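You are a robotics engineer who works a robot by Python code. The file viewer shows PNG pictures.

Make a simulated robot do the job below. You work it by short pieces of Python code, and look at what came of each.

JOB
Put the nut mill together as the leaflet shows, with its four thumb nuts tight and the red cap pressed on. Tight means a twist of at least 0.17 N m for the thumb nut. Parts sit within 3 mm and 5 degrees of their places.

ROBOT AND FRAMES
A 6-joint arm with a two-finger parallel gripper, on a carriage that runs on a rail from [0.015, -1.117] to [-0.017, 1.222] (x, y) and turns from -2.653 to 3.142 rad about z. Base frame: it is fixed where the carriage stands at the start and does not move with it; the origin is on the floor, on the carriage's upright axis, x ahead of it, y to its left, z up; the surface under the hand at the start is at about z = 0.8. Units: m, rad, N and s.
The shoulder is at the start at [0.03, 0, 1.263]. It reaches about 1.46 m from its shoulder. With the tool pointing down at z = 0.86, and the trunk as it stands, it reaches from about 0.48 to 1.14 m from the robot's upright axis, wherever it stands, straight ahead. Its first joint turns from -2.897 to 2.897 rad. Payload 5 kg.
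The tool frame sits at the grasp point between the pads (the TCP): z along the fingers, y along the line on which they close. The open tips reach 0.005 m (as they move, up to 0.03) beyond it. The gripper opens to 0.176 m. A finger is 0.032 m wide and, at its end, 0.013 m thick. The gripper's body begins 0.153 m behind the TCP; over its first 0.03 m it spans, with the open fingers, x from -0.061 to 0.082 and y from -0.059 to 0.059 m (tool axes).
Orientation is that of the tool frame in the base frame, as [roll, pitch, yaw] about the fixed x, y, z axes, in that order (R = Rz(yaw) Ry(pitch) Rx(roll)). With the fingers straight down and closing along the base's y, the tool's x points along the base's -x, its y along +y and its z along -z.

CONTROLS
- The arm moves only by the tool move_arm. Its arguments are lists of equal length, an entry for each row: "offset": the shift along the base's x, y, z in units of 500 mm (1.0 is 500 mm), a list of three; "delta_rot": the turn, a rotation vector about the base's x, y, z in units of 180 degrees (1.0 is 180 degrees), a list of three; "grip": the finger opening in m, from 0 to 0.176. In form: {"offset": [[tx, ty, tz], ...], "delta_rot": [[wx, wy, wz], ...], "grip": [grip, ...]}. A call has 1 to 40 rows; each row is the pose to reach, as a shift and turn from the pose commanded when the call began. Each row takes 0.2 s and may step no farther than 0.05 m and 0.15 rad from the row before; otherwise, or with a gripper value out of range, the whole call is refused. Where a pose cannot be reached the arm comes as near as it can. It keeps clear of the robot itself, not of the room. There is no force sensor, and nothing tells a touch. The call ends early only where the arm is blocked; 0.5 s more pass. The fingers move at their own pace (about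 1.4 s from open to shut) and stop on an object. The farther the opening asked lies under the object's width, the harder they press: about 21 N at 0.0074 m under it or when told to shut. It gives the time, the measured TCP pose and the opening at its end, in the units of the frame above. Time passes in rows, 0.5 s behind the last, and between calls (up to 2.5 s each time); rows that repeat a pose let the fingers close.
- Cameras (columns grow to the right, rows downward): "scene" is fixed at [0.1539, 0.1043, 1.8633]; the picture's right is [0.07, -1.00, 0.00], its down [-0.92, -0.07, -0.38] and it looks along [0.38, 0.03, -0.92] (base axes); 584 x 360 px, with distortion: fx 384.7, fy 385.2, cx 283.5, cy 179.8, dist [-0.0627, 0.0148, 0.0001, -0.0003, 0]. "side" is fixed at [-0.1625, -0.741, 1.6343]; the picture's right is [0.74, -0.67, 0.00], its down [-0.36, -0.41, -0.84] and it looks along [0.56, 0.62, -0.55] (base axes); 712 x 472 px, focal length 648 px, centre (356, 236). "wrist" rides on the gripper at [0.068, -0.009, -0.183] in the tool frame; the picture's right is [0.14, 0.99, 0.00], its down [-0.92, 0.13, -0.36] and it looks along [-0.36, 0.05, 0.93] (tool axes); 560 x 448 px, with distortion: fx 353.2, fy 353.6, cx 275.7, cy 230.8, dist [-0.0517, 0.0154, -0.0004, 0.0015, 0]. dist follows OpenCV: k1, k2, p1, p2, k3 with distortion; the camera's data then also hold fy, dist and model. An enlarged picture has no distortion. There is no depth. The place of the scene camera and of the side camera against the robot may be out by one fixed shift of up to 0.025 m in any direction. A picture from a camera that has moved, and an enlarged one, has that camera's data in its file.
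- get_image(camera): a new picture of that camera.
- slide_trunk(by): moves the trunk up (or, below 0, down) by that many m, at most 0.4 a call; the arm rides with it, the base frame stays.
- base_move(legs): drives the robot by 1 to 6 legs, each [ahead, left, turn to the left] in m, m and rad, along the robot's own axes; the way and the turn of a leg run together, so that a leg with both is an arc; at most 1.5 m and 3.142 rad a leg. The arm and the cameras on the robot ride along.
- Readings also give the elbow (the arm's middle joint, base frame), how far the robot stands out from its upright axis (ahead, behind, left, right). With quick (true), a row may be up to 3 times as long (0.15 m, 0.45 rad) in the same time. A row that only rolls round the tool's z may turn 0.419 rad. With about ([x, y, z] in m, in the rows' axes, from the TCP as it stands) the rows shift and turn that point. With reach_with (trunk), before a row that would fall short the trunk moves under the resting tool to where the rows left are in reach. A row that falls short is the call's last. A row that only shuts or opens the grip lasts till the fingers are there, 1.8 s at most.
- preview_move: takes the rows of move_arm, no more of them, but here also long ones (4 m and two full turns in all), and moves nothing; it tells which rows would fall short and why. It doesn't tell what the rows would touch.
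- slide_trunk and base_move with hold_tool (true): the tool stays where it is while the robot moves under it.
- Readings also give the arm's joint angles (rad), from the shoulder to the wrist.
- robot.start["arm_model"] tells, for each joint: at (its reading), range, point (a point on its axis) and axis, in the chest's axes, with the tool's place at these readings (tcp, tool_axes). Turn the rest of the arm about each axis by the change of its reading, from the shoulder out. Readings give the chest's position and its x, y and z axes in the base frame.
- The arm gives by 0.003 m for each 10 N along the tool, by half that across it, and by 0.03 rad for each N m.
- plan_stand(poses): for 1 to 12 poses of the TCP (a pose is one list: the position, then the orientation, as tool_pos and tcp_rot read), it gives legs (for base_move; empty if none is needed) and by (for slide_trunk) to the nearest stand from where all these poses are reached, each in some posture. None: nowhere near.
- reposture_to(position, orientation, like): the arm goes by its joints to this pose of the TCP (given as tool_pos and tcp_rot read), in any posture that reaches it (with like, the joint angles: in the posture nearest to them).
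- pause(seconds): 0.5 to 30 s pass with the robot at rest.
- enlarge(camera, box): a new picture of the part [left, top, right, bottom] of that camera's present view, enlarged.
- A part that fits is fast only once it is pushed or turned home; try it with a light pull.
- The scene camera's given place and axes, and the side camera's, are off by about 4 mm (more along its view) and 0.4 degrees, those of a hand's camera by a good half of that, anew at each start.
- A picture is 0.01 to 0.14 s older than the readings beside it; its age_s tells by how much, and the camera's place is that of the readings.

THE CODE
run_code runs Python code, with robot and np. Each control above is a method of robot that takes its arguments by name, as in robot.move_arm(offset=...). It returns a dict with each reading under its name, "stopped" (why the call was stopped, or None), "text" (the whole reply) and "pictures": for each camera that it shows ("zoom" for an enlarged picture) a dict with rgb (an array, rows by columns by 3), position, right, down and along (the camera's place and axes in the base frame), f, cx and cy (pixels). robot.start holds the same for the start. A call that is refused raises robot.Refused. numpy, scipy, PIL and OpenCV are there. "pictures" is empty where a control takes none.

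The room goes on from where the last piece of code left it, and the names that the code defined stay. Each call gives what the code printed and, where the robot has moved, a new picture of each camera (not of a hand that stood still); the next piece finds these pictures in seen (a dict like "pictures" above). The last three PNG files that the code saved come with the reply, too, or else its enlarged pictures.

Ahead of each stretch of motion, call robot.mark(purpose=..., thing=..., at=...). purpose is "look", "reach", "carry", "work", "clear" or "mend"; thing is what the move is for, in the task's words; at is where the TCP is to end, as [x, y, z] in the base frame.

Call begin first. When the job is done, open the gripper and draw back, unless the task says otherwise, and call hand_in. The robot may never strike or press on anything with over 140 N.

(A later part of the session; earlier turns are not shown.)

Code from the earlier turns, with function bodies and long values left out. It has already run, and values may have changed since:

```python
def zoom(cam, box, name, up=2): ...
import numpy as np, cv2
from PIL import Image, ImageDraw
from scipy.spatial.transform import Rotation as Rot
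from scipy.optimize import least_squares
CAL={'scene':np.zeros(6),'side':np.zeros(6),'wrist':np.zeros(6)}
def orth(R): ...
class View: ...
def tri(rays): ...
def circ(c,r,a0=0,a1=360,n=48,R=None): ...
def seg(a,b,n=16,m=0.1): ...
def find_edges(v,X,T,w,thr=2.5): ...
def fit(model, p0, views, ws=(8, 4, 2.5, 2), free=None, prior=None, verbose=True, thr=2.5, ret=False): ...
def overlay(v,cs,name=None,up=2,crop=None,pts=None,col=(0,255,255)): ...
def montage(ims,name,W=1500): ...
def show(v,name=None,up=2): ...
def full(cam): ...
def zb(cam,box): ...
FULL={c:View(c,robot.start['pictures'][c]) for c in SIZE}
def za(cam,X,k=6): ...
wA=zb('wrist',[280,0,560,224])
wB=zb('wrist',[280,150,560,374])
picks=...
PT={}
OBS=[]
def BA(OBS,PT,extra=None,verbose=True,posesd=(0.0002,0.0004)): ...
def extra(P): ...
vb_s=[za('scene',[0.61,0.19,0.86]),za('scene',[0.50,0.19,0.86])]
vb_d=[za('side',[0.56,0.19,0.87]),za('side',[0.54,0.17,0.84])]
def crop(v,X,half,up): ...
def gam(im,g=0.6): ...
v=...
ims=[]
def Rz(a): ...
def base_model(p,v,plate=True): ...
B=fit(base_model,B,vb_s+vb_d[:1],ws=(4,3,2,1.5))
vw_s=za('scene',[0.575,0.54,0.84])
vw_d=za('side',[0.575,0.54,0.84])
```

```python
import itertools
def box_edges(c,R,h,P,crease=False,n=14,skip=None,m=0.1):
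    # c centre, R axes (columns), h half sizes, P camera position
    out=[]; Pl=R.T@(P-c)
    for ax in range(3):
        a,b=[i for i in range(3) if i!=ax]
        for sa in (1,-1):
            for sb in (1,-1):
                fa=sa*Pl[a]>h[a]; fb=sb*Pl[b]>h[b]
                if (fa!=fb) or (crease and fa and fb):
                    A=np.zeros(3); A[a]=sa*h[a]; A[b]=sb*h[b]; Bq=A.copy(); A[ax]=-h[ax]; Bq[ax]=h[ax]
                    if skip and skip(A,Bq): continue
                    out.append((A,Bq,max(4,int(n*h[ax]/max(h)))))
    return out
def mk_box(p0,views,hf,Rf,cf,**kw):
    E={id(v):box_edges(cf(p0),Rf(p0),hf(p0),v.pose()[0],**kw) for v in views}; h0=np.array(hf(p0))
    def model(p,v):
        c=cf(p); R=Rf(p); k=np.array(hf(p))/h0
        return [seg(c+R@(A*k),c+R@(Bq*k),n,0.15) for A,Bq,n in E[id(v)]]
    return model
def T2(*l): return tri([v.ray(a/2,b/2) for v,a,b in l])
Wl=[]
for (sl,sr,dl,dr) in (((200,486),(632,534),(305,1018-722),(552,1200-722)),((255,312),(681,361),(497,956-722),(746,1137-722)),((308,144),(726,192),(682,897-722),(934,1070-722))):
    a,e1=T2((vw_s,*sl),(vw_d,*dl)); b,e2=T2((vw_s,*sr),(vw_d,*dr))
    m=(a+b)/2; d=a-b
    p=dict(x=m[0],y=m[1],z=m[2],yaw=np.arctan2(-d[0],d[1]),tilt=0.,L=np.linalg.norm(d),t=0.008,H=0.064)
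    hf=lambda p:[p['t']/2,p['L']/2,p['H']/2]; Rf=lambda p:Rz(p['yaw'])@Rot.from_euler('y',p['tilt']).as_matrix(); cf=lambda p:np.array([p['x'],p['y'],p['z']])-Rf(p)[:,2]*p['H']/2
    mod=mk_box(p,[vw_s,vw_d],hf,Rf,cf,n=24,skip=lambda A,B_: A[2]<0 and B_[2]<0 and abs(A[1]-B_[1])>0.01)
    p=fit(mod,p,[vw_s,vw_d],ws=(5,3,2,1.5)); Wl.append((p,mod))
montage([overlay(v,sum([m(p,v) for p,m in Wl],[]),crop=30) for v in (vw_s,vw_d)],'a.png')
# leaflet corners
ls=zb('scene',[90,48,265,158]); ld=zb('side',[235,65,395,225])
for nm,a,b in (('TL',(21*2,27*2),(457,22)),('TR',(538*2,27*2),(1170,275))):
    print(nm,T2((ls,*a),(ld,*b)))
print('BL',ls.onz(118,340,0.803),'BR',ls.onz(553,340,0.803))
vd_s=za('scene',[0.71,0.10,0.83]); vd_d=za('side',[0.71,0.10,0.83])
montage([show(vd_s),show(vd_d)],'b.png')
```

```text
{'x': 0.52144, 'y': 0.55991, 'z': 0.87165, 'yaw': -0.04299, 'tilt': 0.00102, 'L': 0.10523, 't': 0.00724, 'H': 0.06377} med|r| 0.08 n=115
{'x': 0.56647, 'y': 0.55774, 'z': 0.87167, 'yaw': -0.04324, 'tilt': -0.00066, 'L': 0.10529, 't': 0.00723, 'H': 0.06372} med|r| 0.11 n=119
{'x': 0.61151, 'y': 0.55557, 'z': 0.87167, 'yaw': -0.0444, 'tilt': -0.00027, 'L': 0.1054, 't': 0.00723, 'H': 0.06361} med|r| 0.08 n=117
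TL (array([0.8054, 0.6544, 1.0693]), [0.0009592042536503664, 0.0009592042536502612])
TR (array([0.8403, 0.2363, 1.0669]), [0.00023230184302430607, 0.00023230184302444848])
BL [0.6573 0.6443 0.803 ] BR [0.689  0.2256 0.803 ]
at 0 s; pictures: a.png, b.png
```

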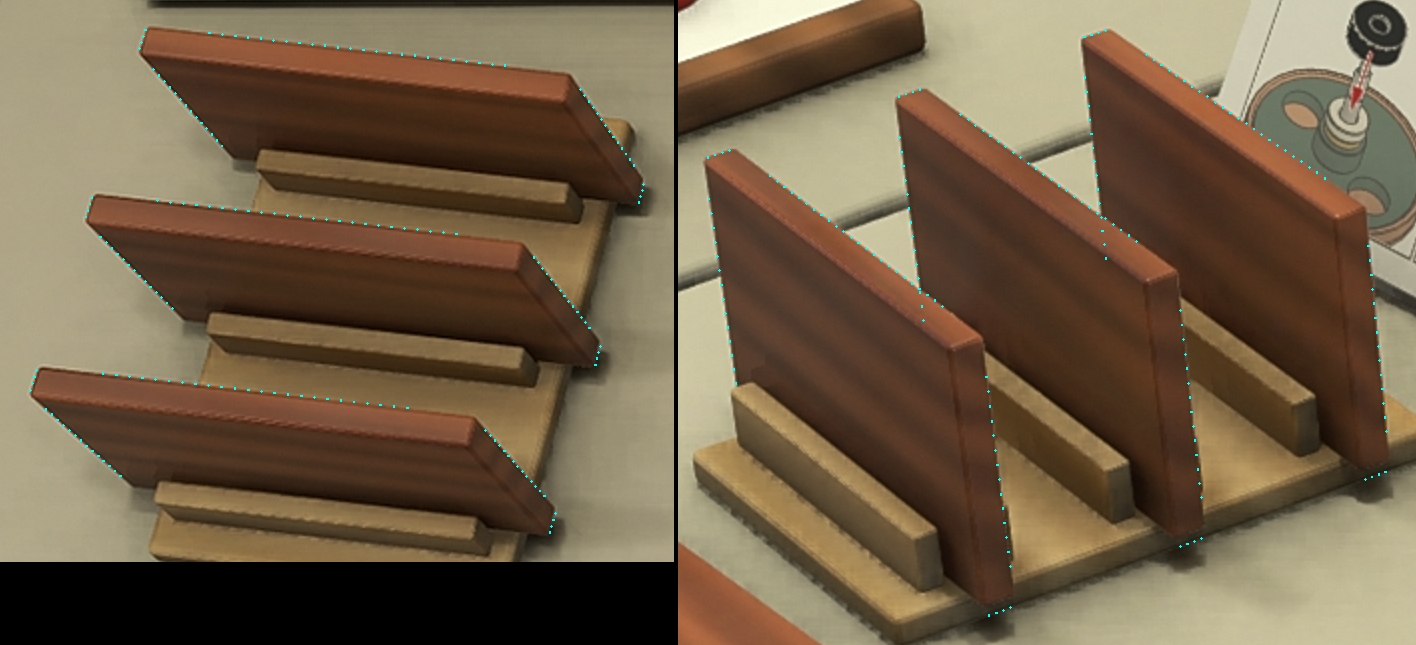

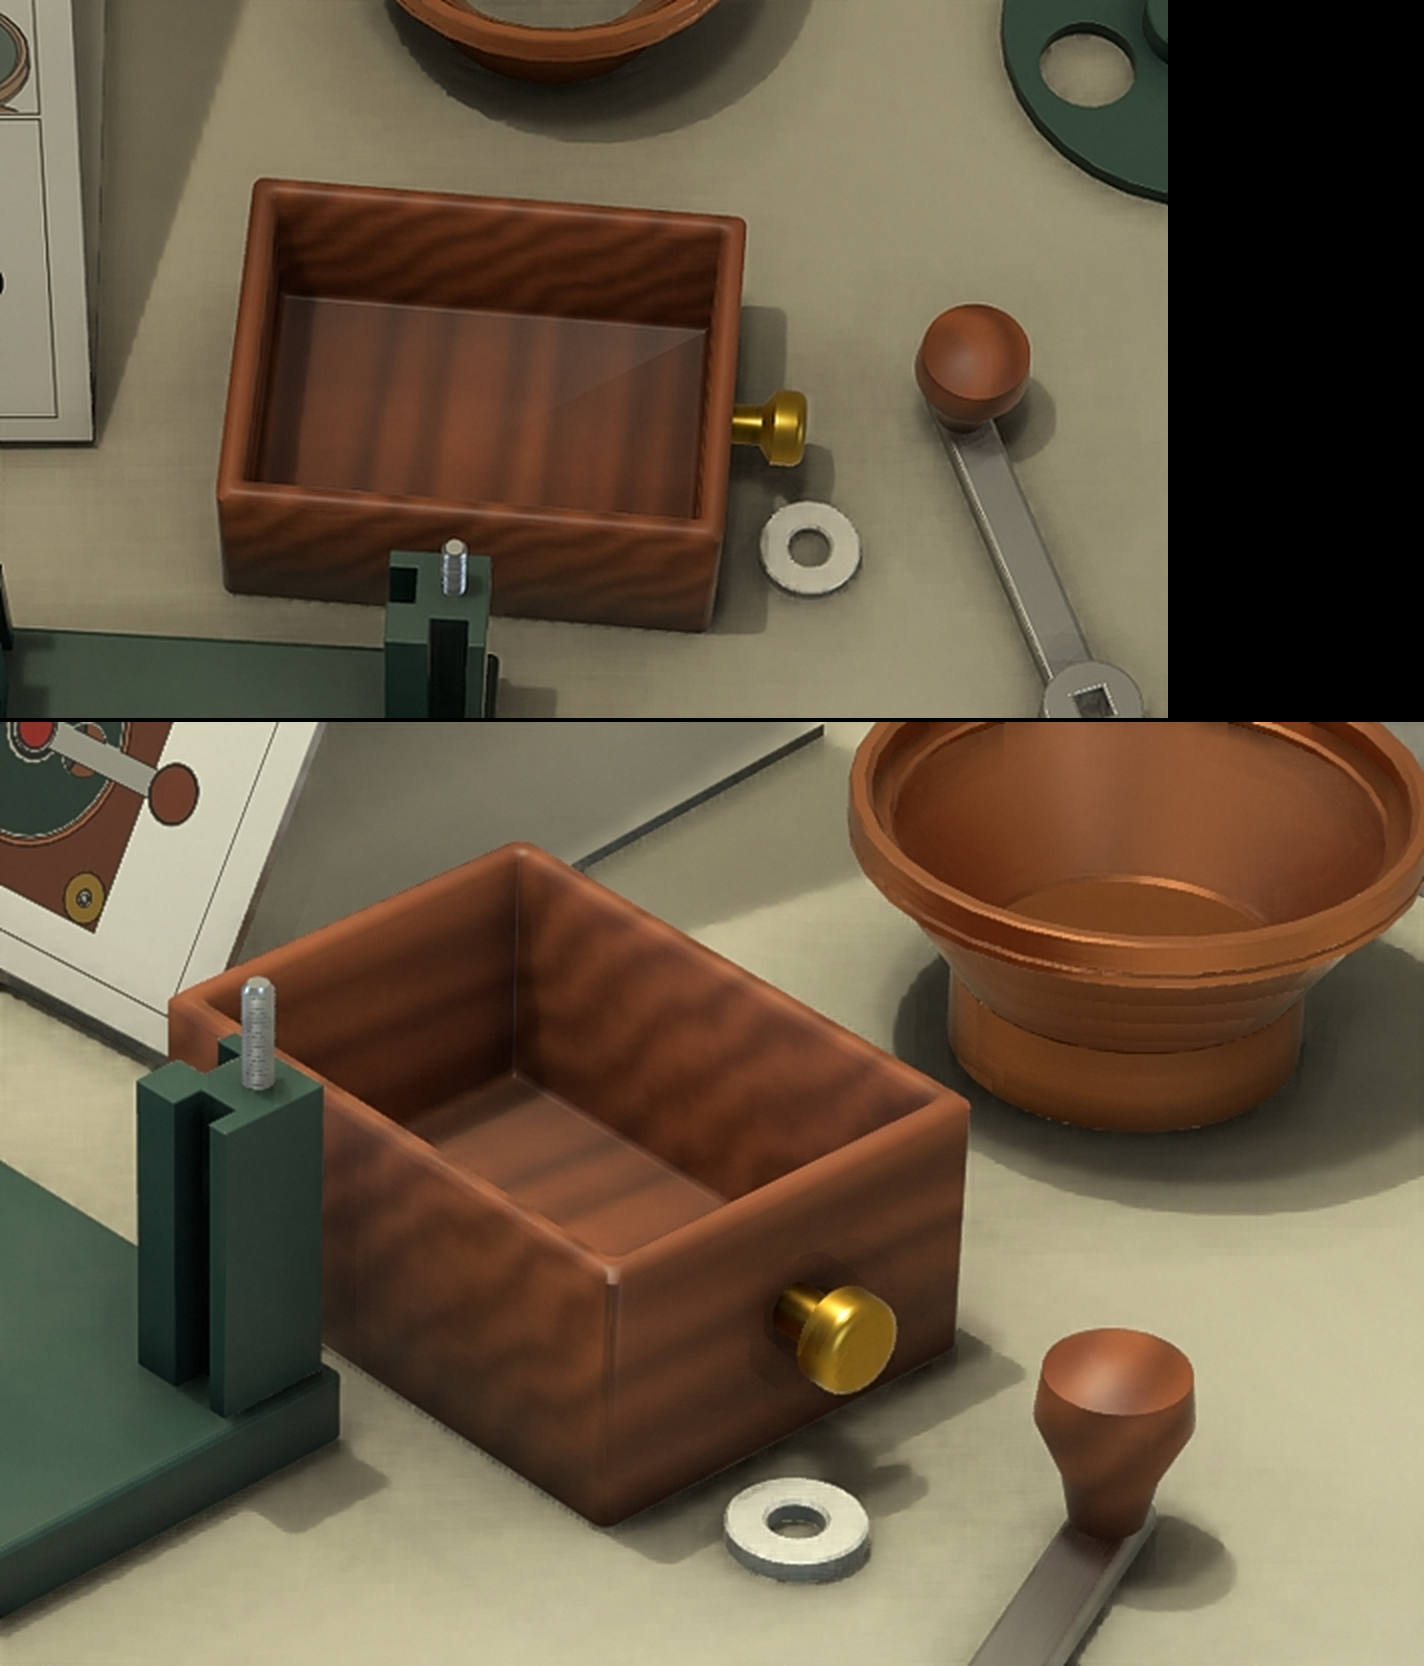

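```python
c1,_=T2((vd_s,255,180),(vd_d,520,845-722)); c2,_=T2((vd_s,745,220),(vd_d,968,1103-722)); c3,_=T2((vd_s,722,530),(vd_d,612,1272-722)); c4,_=T2((vd_s,220,495),(vd_d,172,1000-722))
print(c1,c2,c3,c4)
m=(c1+c2+c3+c4)/4
D=dict(x=m[0],y=m[1],z=m[2],yaw=-0.01,t=np.linalg.norm(c1-c4),L=np.linalg.norm(c1-c2),H=m[2]-0.803)
hf=lambda p:[p['t']/2,p['L']/2,p['H']/2]; Rf0=lambda p:Rz(p['yaw']); cf0=lambda p:np.array([p['x'],p['y'],p['z']-p['H']/2])
dmod=mk_box(D,[vd_s,vd_d],hf,Rf0,cf0,n=24); D=fit(dmod,D,[vd_s,vd_d],ws=(6,3,2,1.5))
print('knob',T2((vd_s,803,428),(vd_d,855,1345-722)))
ims=[overlay(v,dmod(D,v),crop=20) for v in (vd_s,vd_d)]
# base plate
BP=dict(x=B['x'],y=B['y'],z=0.815,yaw=B['yaw'],t=0.1464,L=0.1464,H=0.012)
vv=vb_s+vb_d; bpm=mk_box(BP,vv,hf,Rf0,cf0,n=30); BP=fit(bpm,BP,vv,ws=(6,3,2,1.5))
print('post foot',vb_d[0].proj(np.array([B['x'],B['y'],0])+Rz(B['yaw'])@[B['b'],B['b'],BP['z']])*2)
vt_s=za('scene',[0.405,0.52,0.815]); vt_d=za('side',[0.405,0.52,0.815])
TP=dict(x=0.4057,y=0.5208,z=0.813,yaw=0.012,t=0.146,L=0.146,H=0.010)
tpm=mk_box(TP,[vt_s,vt_d],hf,Rf0,cf0,n=30); TP=fit(tpm,TP,[vt_s,vt_d],ws=(6,3,2,1.5))
def top_model(p,v):
    R=Rz(p['yaw']); c=np.array([p['x'],p['y'],0])
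    return [circ(c+R@[sx*p['s'],sy*p['s'],p['z']],p['rh'],n=16) for sx in(1,-1) for sy in (1,-1)]+[circ(c+[0,0,p['zc']],p['ro'],n=60),circ(c+[0,0,p['zc']],p['ri'],n=60),circ(c+[0,0,p['z']],p['rb'],n=60)]
TQ=dict(x=TP['x'],y=TP['y'],z=TP['z'],yaw=TP['yaw'],s=0.0627,rh=0.0036,zc=0.825,ro=0.036,ri=0.0325,rb=0.025)
TQ=fit(top_model,TQ,[vt_s,vt_d],ws=(5,3,2,1.5))
montage(ims,'a.png',1600)
montage([overlay(v,tpm(TP,v)+top_model(TQ,v),crop=20) for v in (vt_s,vt_d)],'b.png',1600)
```

```text
[0.74   0.1852 0.855 ] [0.7366 0.0616 0.857 ] [0.6488 0.0635 0.8586] [0.6509 0.1858 0.8564]
{'x': 0.69348, 'y': 0.124, 'z': 0.85646, 'yaw': -0.01792, 't': 0.09103, 'L': 0.12426, 'H': 0.05352} med|r| 0.12 n=173
knob (array([0.691 , 0.0435, 0.8338]), [0.000542071746998462, 0.0005420717469984953])
{'x': 0.55697, 'y': 0.18939, 'z': 0.81681, 'yaw': 0.01403, 't': 0.1464, 'L': 0.14675, 'H': 0.01522} med|r| 0.09 n=353
post foot [747.1227 526.1289]
{'x': 0.40644, 'y': 0.52248, 'z': 0.81272, 'yaw': 0.01198, 't': 0.14846, 'L': 0.14659, 'H': 0.01284} med|r| 0.05 n=248
{'x': 0.40547, 'y': 0.52036, 'z': 0.81272, 'yaw': 0.0121, 's': 0.06275, 'rh': 0.00365, 'zc': 0.82675, 'ro': 0.03549, 'ri': 0.03231, 'rb': 0.02392} med|r| 0.19 n=460
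at 0 s; pictures: a.png, b.png
```

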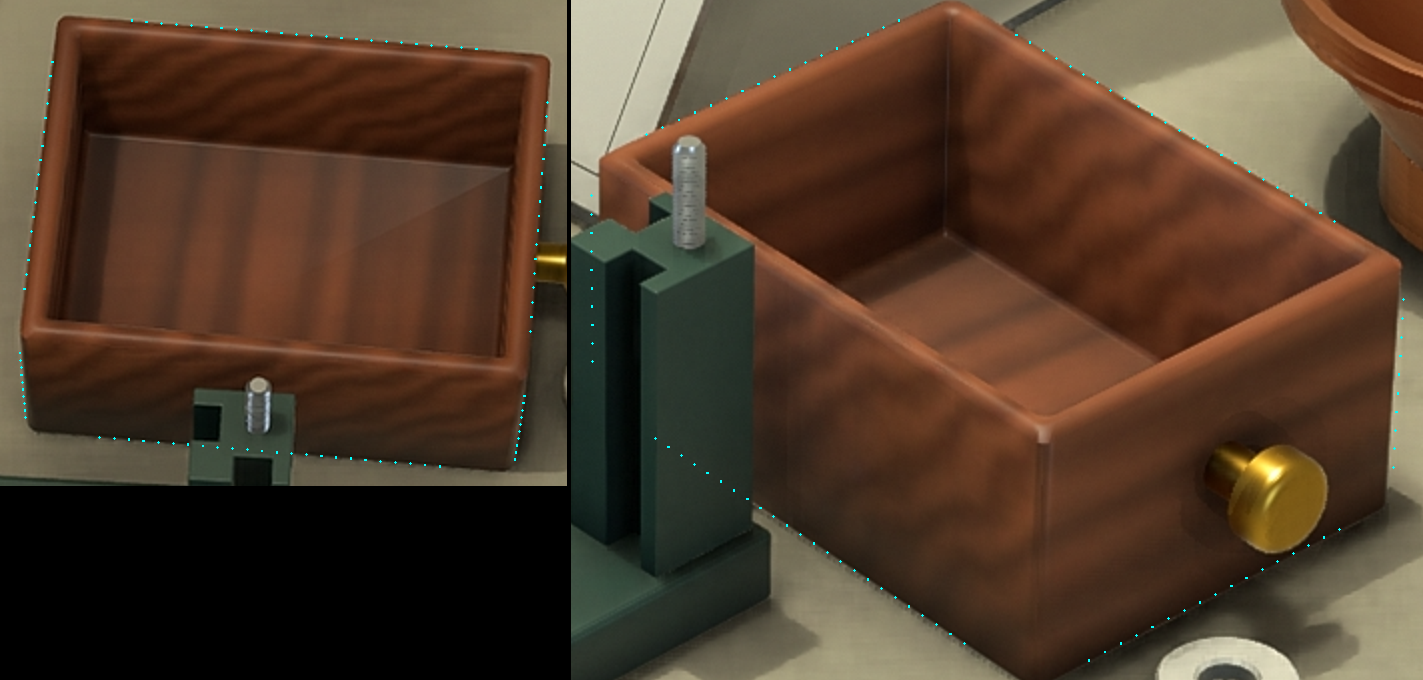

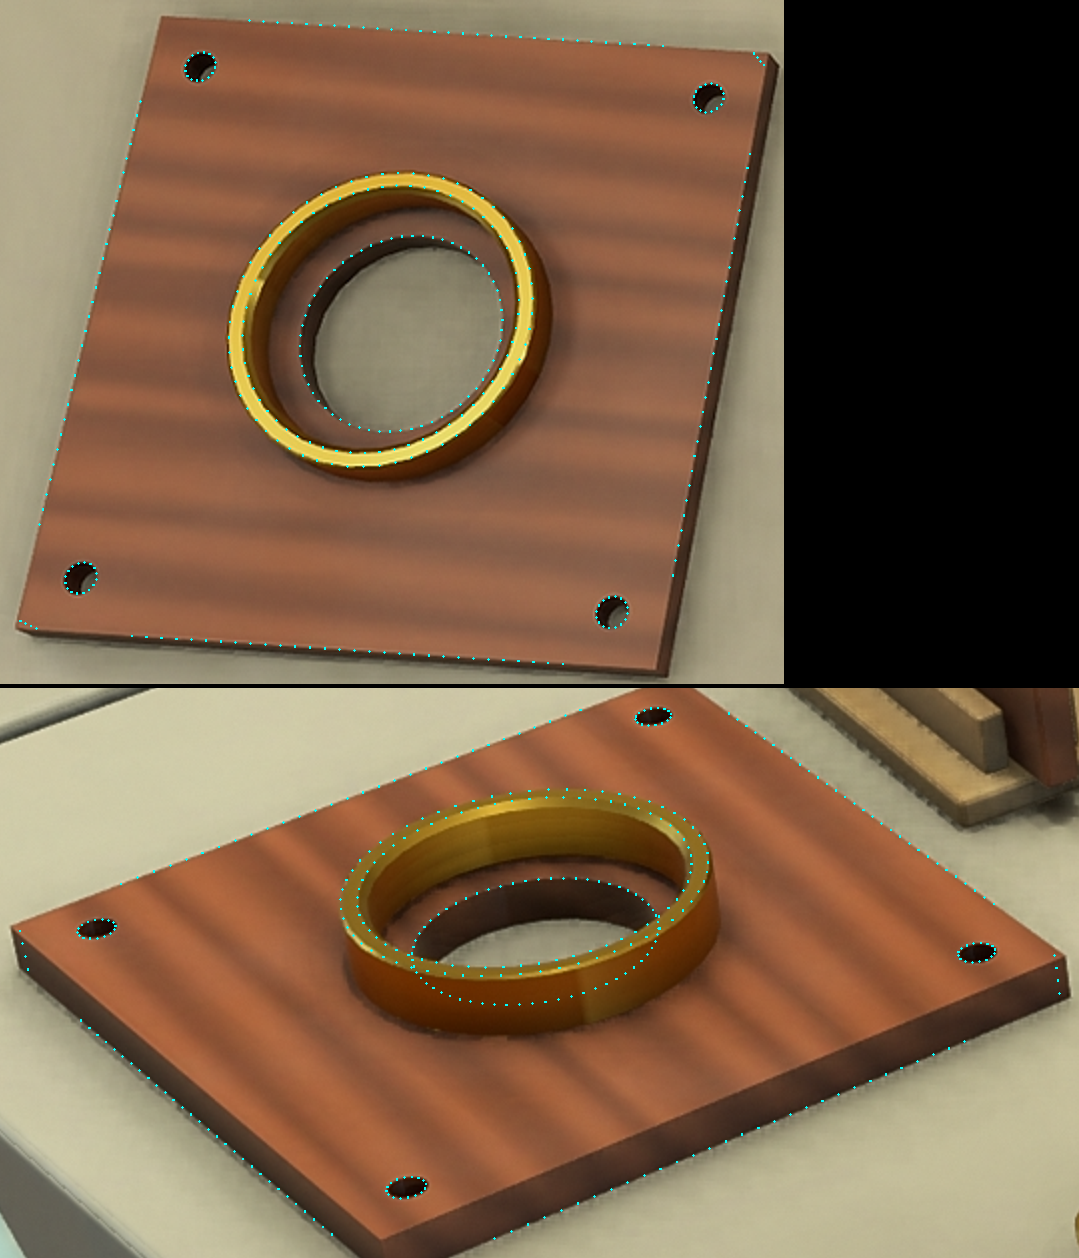

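```python
g_d=za('side',[0.615,-0.2957,1.22],3); g_s=za('scene',[0.615,-0.2957,1.2],3)
tp=np.array([0.615,-0.2957,1.1559])
pts=[tp+[sx*0.016,sy*0.088,-0.005] for sx in(1,-1) for sy in (1,-1)]+[tp]
overlay(g_d,[],'a.png',pts=pts); overlay(g_s,[],'b.png',pts=pts)
overlay(full('wrist'),[],'c.png',pts=pts)
for y in ([[0.52,0.56,0.88],[0.61,0.556,0.88],[0.69,0.06,0.87],[0.405,0.52,0.84],[0.477,0.045,0.83]],):
    print(robot.plan_stand(poses=[p+[np.pi,0,np.pi] for p in y])['text'])
```

```text
legs: []
by: 0.0
at 0 s; pictures: scene, wrist, side, a.png, b.png, c.png
```

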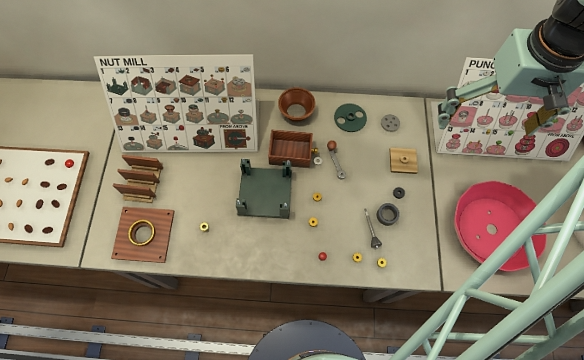

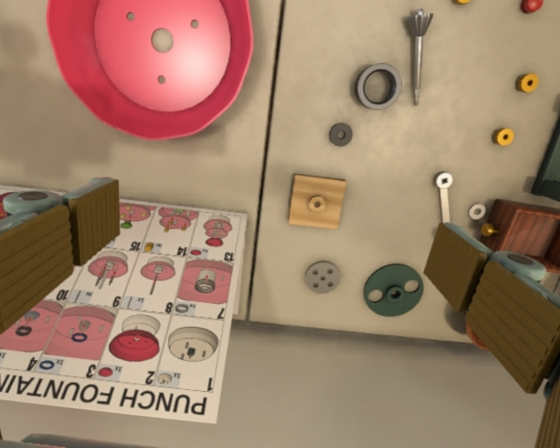

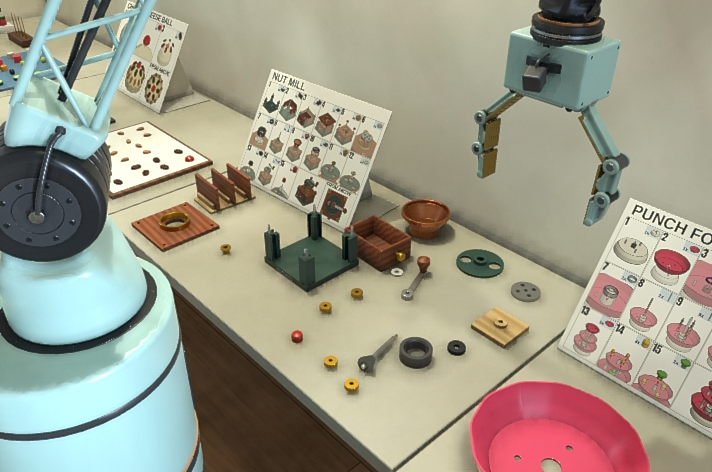

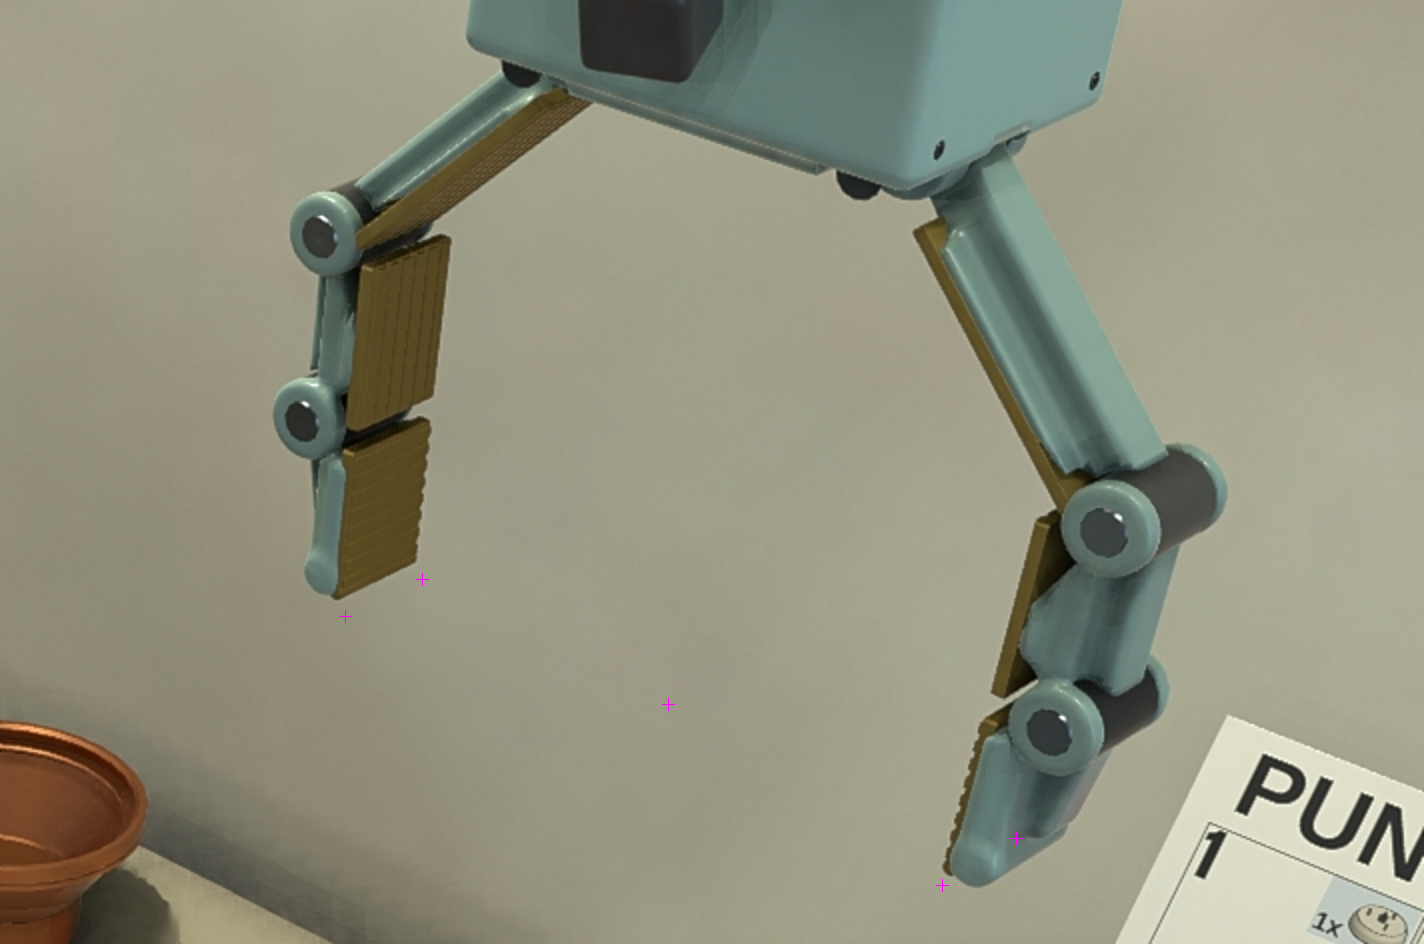

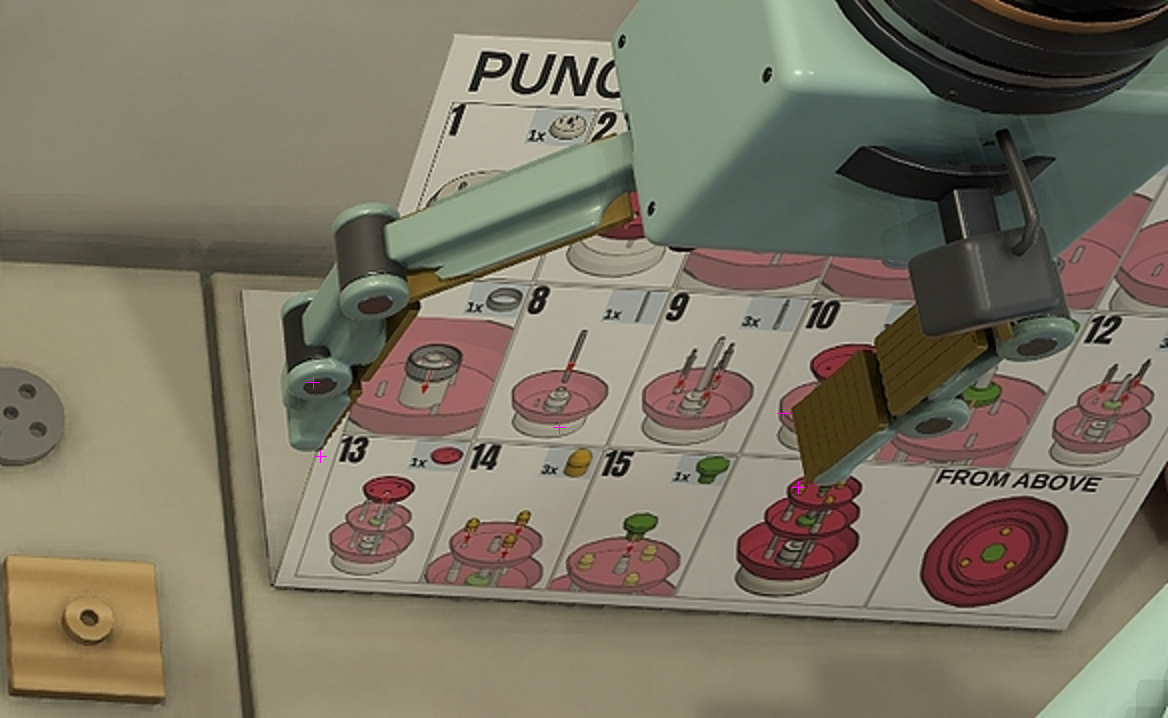

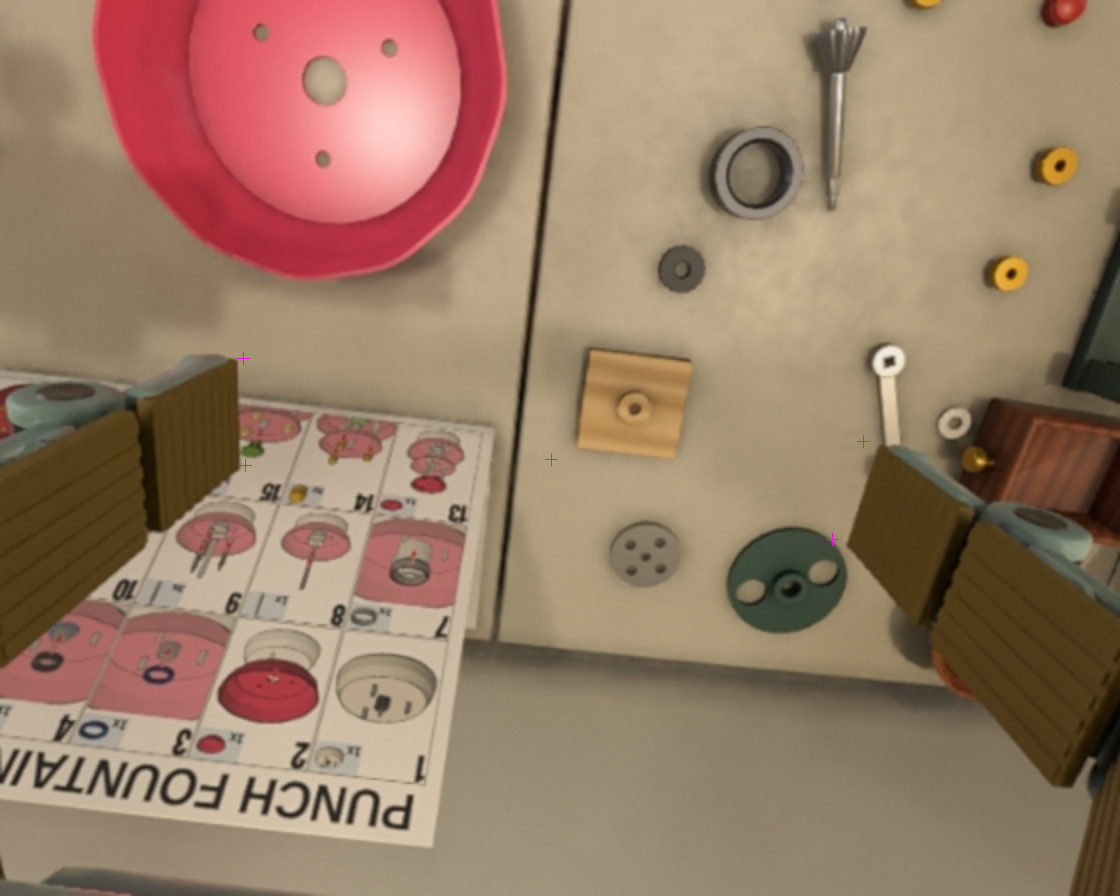

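```python
# knuckle pins as extra calibration points
w0=full('wrist'); w0r=za('wrist',[0.597,-0.195,1.20],4)
R0=np.diag([-1.,1.,-1.])
def Rof(q): return (Rot.from_rotvec([q[4],q[5],0])*Rot.from_euler('z',q[3])).as_matrix()@R0
ST=dict(cmd=np.array([0.615,-0.2957,1.1559,0,0,0,0.176]),r=robot.start)
def K(pos=None,psi=None,g=None,tilt=None,v=0.24,r=0.04,w=0.7,dz=0):
    return dict(pos=pos,psi=psi,g=g,tilt=tilt,v=v,r=r,w=w,dz=dz)
def plan(keys,q0=None,acc=0.55):
    Q=[ST['cmd'].copy() if q0 is None else q0.copy()]
    for k in keys:
        q=Q[-1].copy()
        if k['pos'] is not None: q[:3]=k['pos']
        q[2]+=k['dz']
        if k['psi'] is not None: q[3]=k['psi']
        if k['tilt'] is not None: q[4:6]=k['tilt']
        if k['g'] is not None: q[6]=k['g']
        Q.append(q)
    ln=lambda d: max(np.linalg.norm(d[:3]),np.linalg.norm(d[3:6])*0.33,1e-6)
    pts=[Q[0]]; vs=[keys[0]['v']]; ws=[keys[0]['w']]
    for i,k in enumerate(keys):
        a=pts[-1]; b=Q[i+1]
        if i+1<len(keys) and k['r']>0:
            L1=ln(b-Q[i]); L2=ln(Q[i+2]-b); r1=min(k['r'],L1*(0.5 if i else 0.9)); r2=min(k['r'],L2*(0.5 if i+2<len(keys) else 0.7))
            p1=b+(Q[i]-b)*r1/L1; p2=b+(Q[i+2]-b)*r2/L2
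            seq=[a+(p1-a)*t for t in np.linspace(0,1,60)[1:]]+[(1-t)**2*p1+2*t*(1-t)*b+t*t*p2 for t in np.linspace(0,1,40)[1:]]
        else: seq=[a+(b-a)*t for t in np.linspace(0,1,80)[1:]]
        pts+=seq; vs+=[k['v']]*len(seq); ws+=[k['w']]*len(seq)
    pts=np.array(pts); d=np.diff(pts,axis=0); ds=np.array([ln(x) for x in d])
    lim=np.array([ds[i]/max(np.linalg.norm(d[i,:3])/vs[i+1],np.linalg.norm(d[i,3:6])/ws[i+1],abs(d[i,6])/0.12,1e-7) if ds[i]>2e-6 or abs(d[i,6])>0 else 1 for i in range(len(d))])
    v=np.r_[0.01,np.minimum(lim[:-1],lim[1:]),0.005]
    for i in range(1,len(v)): v[i]=min(v[i],np.sqrt(v[i-1]**2+2*acc*ds[i-1]))
    for i in range(len(v)-2,-1,-1): v[i]=min(v[i],np.sqrt(v[i+1]**2+2*acc*ds[i]))
    t=np.r_[0,np.cumsum(np.maximum(ds/((v[1:]+v[:-1])/2),ds/lim))]
    n=max(1,int(np.ceil(t[-1]/0.2))); tt=np.arange(1,n+1)*t[-1]/n
    return np.stack([np.interp(tt,t,pts[:,j]) for j in range(7)],-1)
def rows_args(rows,q0):
    Ri=Rof(q0).T
    return dict(offset=((rows[:,:3]-q0[:3])/0.5).tolist(),delta_rot=[(Rot.from_matrix(Rof(q)@Ri).as_rotvec()/np.pi).tolist() for q in rows],grip=np.clip(rows[:,6],0,0.176).tolist())
def meas(r=None):
    r=r or ST['r']; R=Rot.from_euler('xyz',r['tcp_rot']).as_matrix(); return np.array(r['tool_pos']),R
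def report(r):
    p,R=meas(r); e=Rot.from_matrix(R@Rof(ST['cmd']).T).as_rotvec()
    print('t=%.1f'%r['time'],'pos',p,'err mm',np.round((p-ST['cmd'][:3])*1000,1),'rot err mrad',np.round(e*1000,1),'open',r['opening'],'j',r['joint angles'],'STOPPED: %s'%r['stopped'] if r['stopped'] else '')
    if r['stopped']: print(r['text'])
def send(rows,quiet=False,**kw):
    rows=np.atleast_2d(rows)
    for i in range(0,len(rows),40):
        rr=rows[i:i+40]; r=robot.move_arm(**rows_args(rr,ST['cmd']),**kw); ST['cmd']=rr[-1].copy(); ST['r']=r
        if not quiet or r['stopped']: report(r)
        if r['stopped']: raise RuntimeError('stopped')
    return r
def go(*keys,**kw): return send(plan(list(keys)),**kw)
def prev(*keys):
    rows=plan(list(keys)); print(len(rows),'rows'); print(robot.preview_move(**rows_args(rows[:40],ST['cmd']))['text'])
def grip(g,**kw):
    q=ST['cmd'].copy(); q[6]=g; return send(q,**kw)
d2=np.radians
robot.mark(purpose='reach',thing='first wall panel',at=[0.521,0.56,0.87])
r=go(K([0.56,0.20,1.03],psi=d2(45),g=0.08))
print(r['text']); print(r['pictures'].keys())
```

```text
t=3.5 pos [0.5583 0.1991 1.031 ] err mm [-1.7 -0.9  1. ] rot err mrad [-1.   0.4  0.2] open 0.0807 j [-0.36, 0.541, 0.0, 2.278, -0.002, 0.321, -0.428] 
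time: 3.5
tool_pos: [0.5583, 0.1991, 1.031]
tcp_rot: [3.142, -0.001, -2.356]
opening: 0.0807
joint angles: [-0.36, 0.541, 0.0, 2.278, -0.002, 0.321, -0.428]
elbow: [0.3821, 0.1298, 1.7941]
joints allow a turn about the tool's z of: [3.316, -2.618]
trunk travel left (down, up): [-0.23, 0.12]
robot x, y, heading: [0.0004, -0.0004, 0.002]
stands out: [0.63, 0.247, 1.454, 1.349]
chest position: [0.0007, -0.0004, 1.2624]
chest axes: [[1.0, 0.0, -0.0003], [0.0, 1.0, 0.0], [0.0003, 0.0, 1.0]]
dict_keys([])
at 4 s; pictures: scene, wrist, side, 052_zoom.png
```

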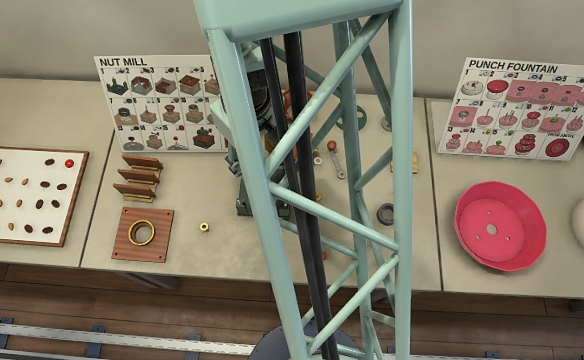

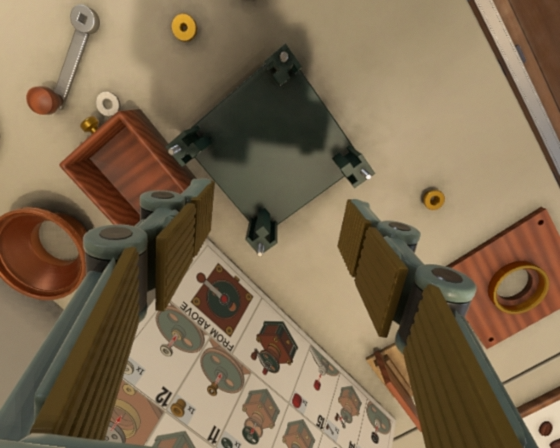

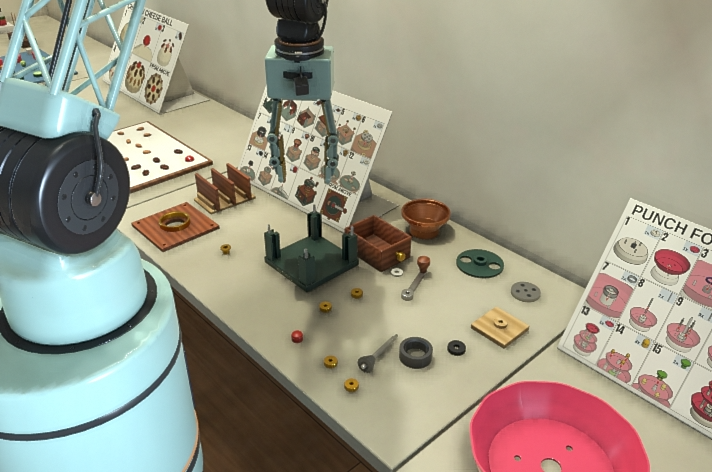

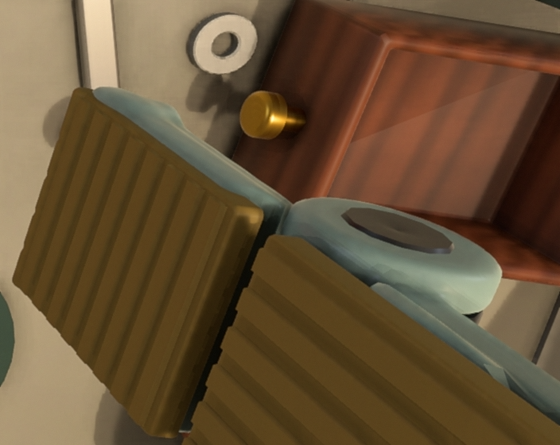

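```python
w1=full('wrist')
for v,r in ((w0,robot.start),(w1,ST['r'])):
    p,R=meas(r); print(R.T@(v.P0-p)); print(v.R0@R)
print(seen['wrist']['position'],w1.P0)
def save_views(): pass
W1={}
for k in ('studBL','studBR','studFL','studFR','bush','nutA','washer','crank','h2','h4'):
    W1[k]=za('wrist',PT[k],6)
ims=[]
for k,v in W1.items():
    im=overlay(v,[],up=3,pts=PT[k]); u,w=v.proj(PT[k])*3; ims.append(gam(im.crop([u-180,w-180,u+180,w+180]),0.8))
montage(ims,'a.png',1500)
g1d=za('side',[0.5583,0.1991,1.06],5); show(g1d,'b.png')
```

```text
[ 0.0698 -0.0095 -0.1841]
[[ 0.1383  0.9904  0.0014]
 [-0.9235  0.1294 -0.3611]
 [-0.3578  0.0487  0.9325]]
[ 0.0688 -0.0081 -0.1826]
[[ 0.1417  0.9899  0.0003]
 [-0.9216  0.132  -0.365 ]
 [-0.3613  0.0515  0.931 ]]
[0.5154 0.1449 1.2137] [0.5154 0.1449 1.2137]
at 4 s; pictures: a.png, b.png
```

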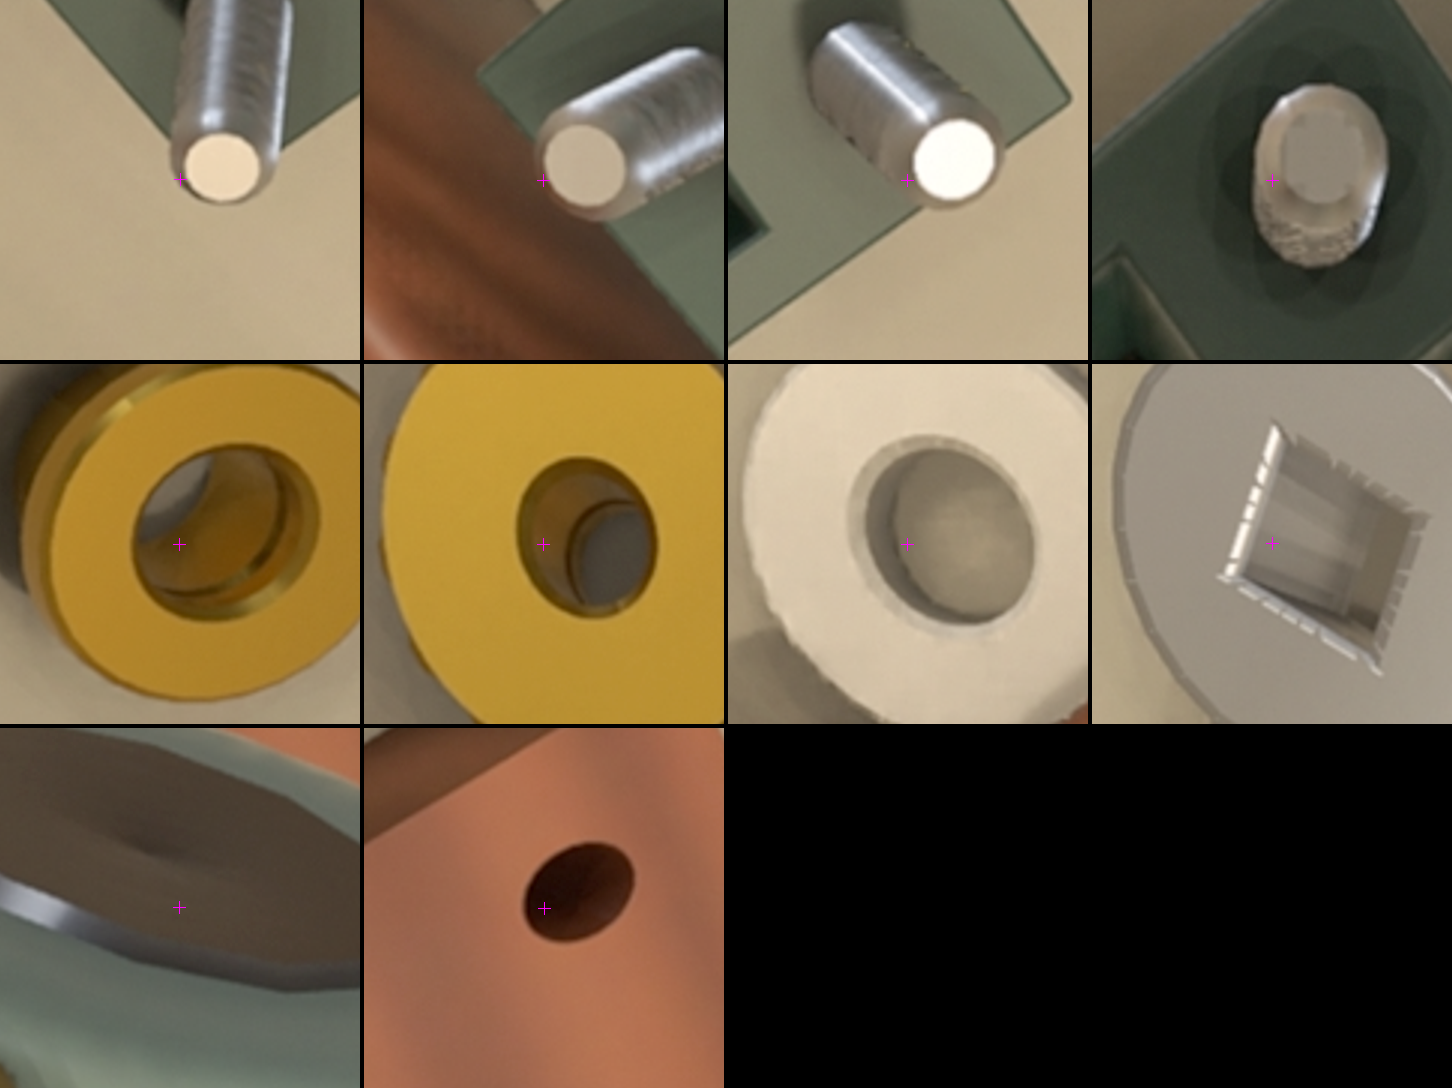

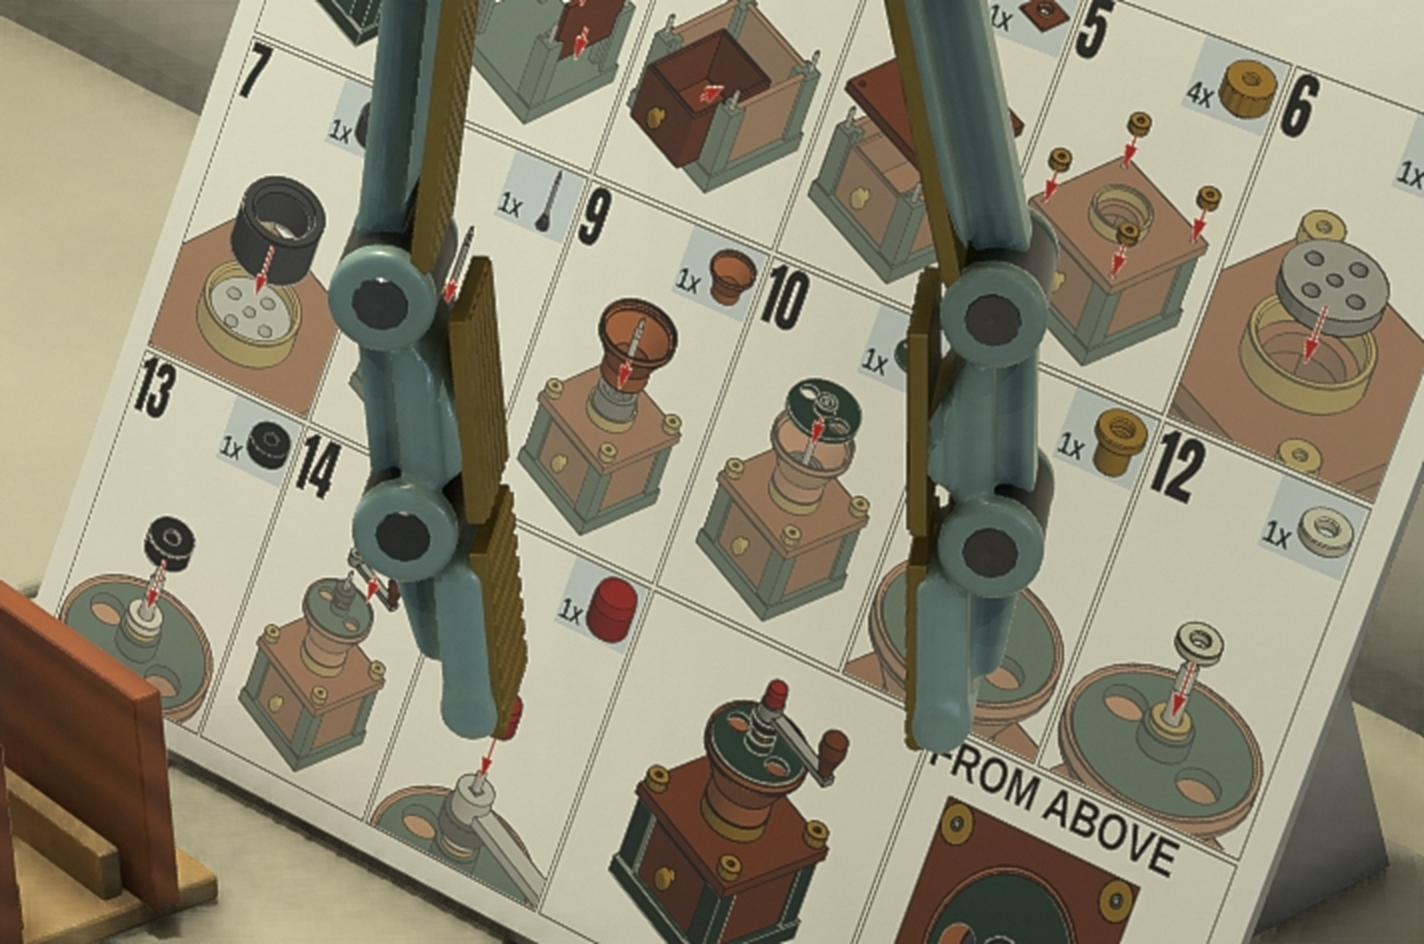

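```python
# nominal mount = mean of the two readings so far
Mp=np.array([0.0685,-0.0088,-0.1833]); MR=orth((w0.R0@meas(robot.start)[1]+w1.R0@meas(ST['r'])[1])/2)
STOPS=[]
def new_stop(r=None,v=None,cmd=None):
    r=r or ST['r']; v=v or full('wrist'); cmd=ST['cmd'].copy() if cmd is None else cmd
    s=dict(cmd=cmd,r=r,cP=v.P0.copy(),cR=v.R0.copy(),dP=np.zeros(6),id=len(STOPS))
    Rt=Rof(cmd); s['P0']=cmd[:3]+Rt@Mp; s['R0']=MR@Rt.T
    # readings as nudges in the camera frame
    p,R=meas(r)
    f=lambda P,Rc: np.r_[s['R0']@(P-s['P0']),Rot.from_matrix(Rc@s['R0'].T).as_rotvec()]
    s['n_read']=f(p+R@Mp,MR@R.T); s['n_cam']=f(v.P0,v.R0)
    STOPS.append(s); return s
def bind(v,s):
    v.P0=s['P0']; v.R0=s['R0']; v.dP=s['dP']; v.stop=s; return v
pre={k:v.proj(PT[k])+o for (k,v),o in zip(W1.items(),[(14,-4.3),(13.7,-5),(15,-6.7),(15.3,-7.7),(15.3,-4),(14.3,-2.3),(11.3,-4),(18.3,1),(0,0),(11.7,-5.3)])}
S0=new_stop(robot.start,w0,np.array([0.615,-0.2957,1.1559,0,0,0,0.176])); S1=new_stop(ST['r'],w1)
for v in (wA,wB,w0,w0r): bind(v,S0)
for v in list(W1.values())+[w1]: bind(v,S1)
RAD={'stud':0.002,'nut':0.0038,'h':0.00365,'bush':0.0056,'washer':0.0057,'spacer':0.0055,'sieve':0.0043,'block':0.0045,'lid':0.008,'burr':0.030,'crank':0.012}
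def radof(k):
    for a,b in RAD.items():
        if k.startswith(a) and k!='hopper': return b
def spot(v,k,guess=None,ws=(3,2,1.5),rad=None,X=None):
    X=PT[k] if X is None else X
    if guess is not None: X=v.onz(guess[0],guess[1],X[2])
    r0=rad or radof(k); m=lambda p,v:[circ([p['x'],p['y'],X[2]],p['r'],n=32)]
    p,obs=fit(m,dict(x=X[0],y=X[1],r=r0),[v],ws=ws,verbose=False,ret=True)
    _,e,n,ok=obs[0]; rs=((v.proj(m(p,v)[0][0])-e)*n).sum(1)[ok]
    return v.proj([p['x'],p['y'],X[2]]),p['r'],(np.median(abs(rs)) if ok.sum()>16 else 9),m(p,v)
def tile(v,cs,half=45,up=3):
    u,w=v.proj(cs[0][0]).mean(0)*up; im=overlay(v,cs,up=up); return im.crop([u-half*up,w-half*up,u+half*up,w+half*up])
# fixed-camera views of these points, taken at the start
FIX={'studBL':[vb_s[0],vb_d[0]],'studBR':[vb_s[0],vb_d[0]],'studFL':[vb_s[1],vb_d[0]],'studFR':[vb_s[1],vb_d[0]]}
for k in ('h1','h2','h3','h4'): FIX[k]=[vt_s,vt_d]
for k in ('nutA','nutB','nutC','nutD','bush','washer','spacer','sieve','block','lid'):
    FIX[k]=[picks[k][0][0] if k in('nutA','nutB','washer') else za('scene',PT[k]),za('side',PT[k])]
RAD.update(nut=0.0119,bush=0.011,washer=0.0125,spacer=0.0055)
OBS=[]; ims=[]
def addobs(k,v,guess=None,ws=(3,2,1.5),sig=0.3,rad=None):
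    uv,rr,q,cs=spot(v,k,guess,ws,rad); ok=q<0.6
    if ok: OBS.append((k,v,uv[0],uv[1],sig))
    ims.append(tile(v,cs,half=50,up=1)); return '%s r=%.2f q=%.2f%s'%(v.cam[:2],rr*1000,q,'' if ok else ' X')
RAD.update(nut=0.0038,bush=0.0056,washer=0.0052)
for k,vs in FIX.items():
    o=[addobs(k,v) for v in vs]
    if len(picks[k])>2: v,a,b=picks[k][2]; o.append(addobs(k,v,(a/2,b/2),ws=(2,1.5)))
    if k in pre and k!='h2': o.append(addobs(k,W1[k],pre[k],ws=(4,3,2),sig=0.5))
    print(k,o)
montage([i.resize((200,200)) for i in ims],'a.png',1700)
```

```text
studBL ['sc r=1.73 q=0.07', 'si r=2.02 q=0.22', 'wr r=1.98 q=0.11']
studBR ['sc r=1.92 q=0.14', 'si r=2.09 q=0.23', 'wr r=1.99 q=0.08']
studFL ['sc r=1.92 q=0.08', 'si r=2.13 q=0.25', 'wr r=2.02 q=0.05']
studFR ['sc r=1.89 q=0.09', 'si r=2.05 q=0.22', 'wr r=1.98 q=0.11']
h1 ['sc r=3.67 q=0.02', 'si r=3.46 q=0.06']
h2 ['sc r=3.70 q=0.03', 'si r=3.49 q=0.04']
h3 ['sc r=3.74 q=0.04', 'si r=3.52 q=0.06']
h4 ['sc r=3.73 q=0.02', 'si r=3.54 q=0.03', 'wr r=3.70 q=0.03']
nutA ['sc r=3.92 q=0.09', 'si r=4.07 q=0.05', 'wr r=3.65 q=0.07', 'wr r=4.14 q=0.03']
nutB ['sc r=3.92 q=0.08', 'si r=4.08 q=0.07', 'wr r=3.70 q=0.08']
nutC ['sc r=2.17 q=0.26', 'si r=4.09 q=0.08']
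nutD ['sc r=3.43 q=9.00 X', 'si r=4.10 q=0.05']
bush ['sc r=6.11 q=0.05', 'si r=5.17 q=0.13', 'wr r=6.17 q=0.08']
washer ['sc r=5.49 q=0.04', 'si r=5.20 q=0.09', 'wr r=5.30 q=0.08', 'wr r=5.33 q=0.07']
spacer ['sc r=5.50 q=9.00 X', 'si r=5.23 q=0.17', 'wr r=5.57 q=0.24']
sieve ['sc r=4.16 q=0.63 X', 'si r=4.25 q=0.04', 'wr r=3.93 q=0.04']
block ['sc r=4.50 q=9.00 X', 'si r=4.44 q=0.12', 'wr r=4.65 q=0.07']
lid ['sc r=18.55 q=9.00 X', 'si r=8.17 q=0.15', 'wr r=8.30 q=0.08']
at 4 s; pictures: a.png
```

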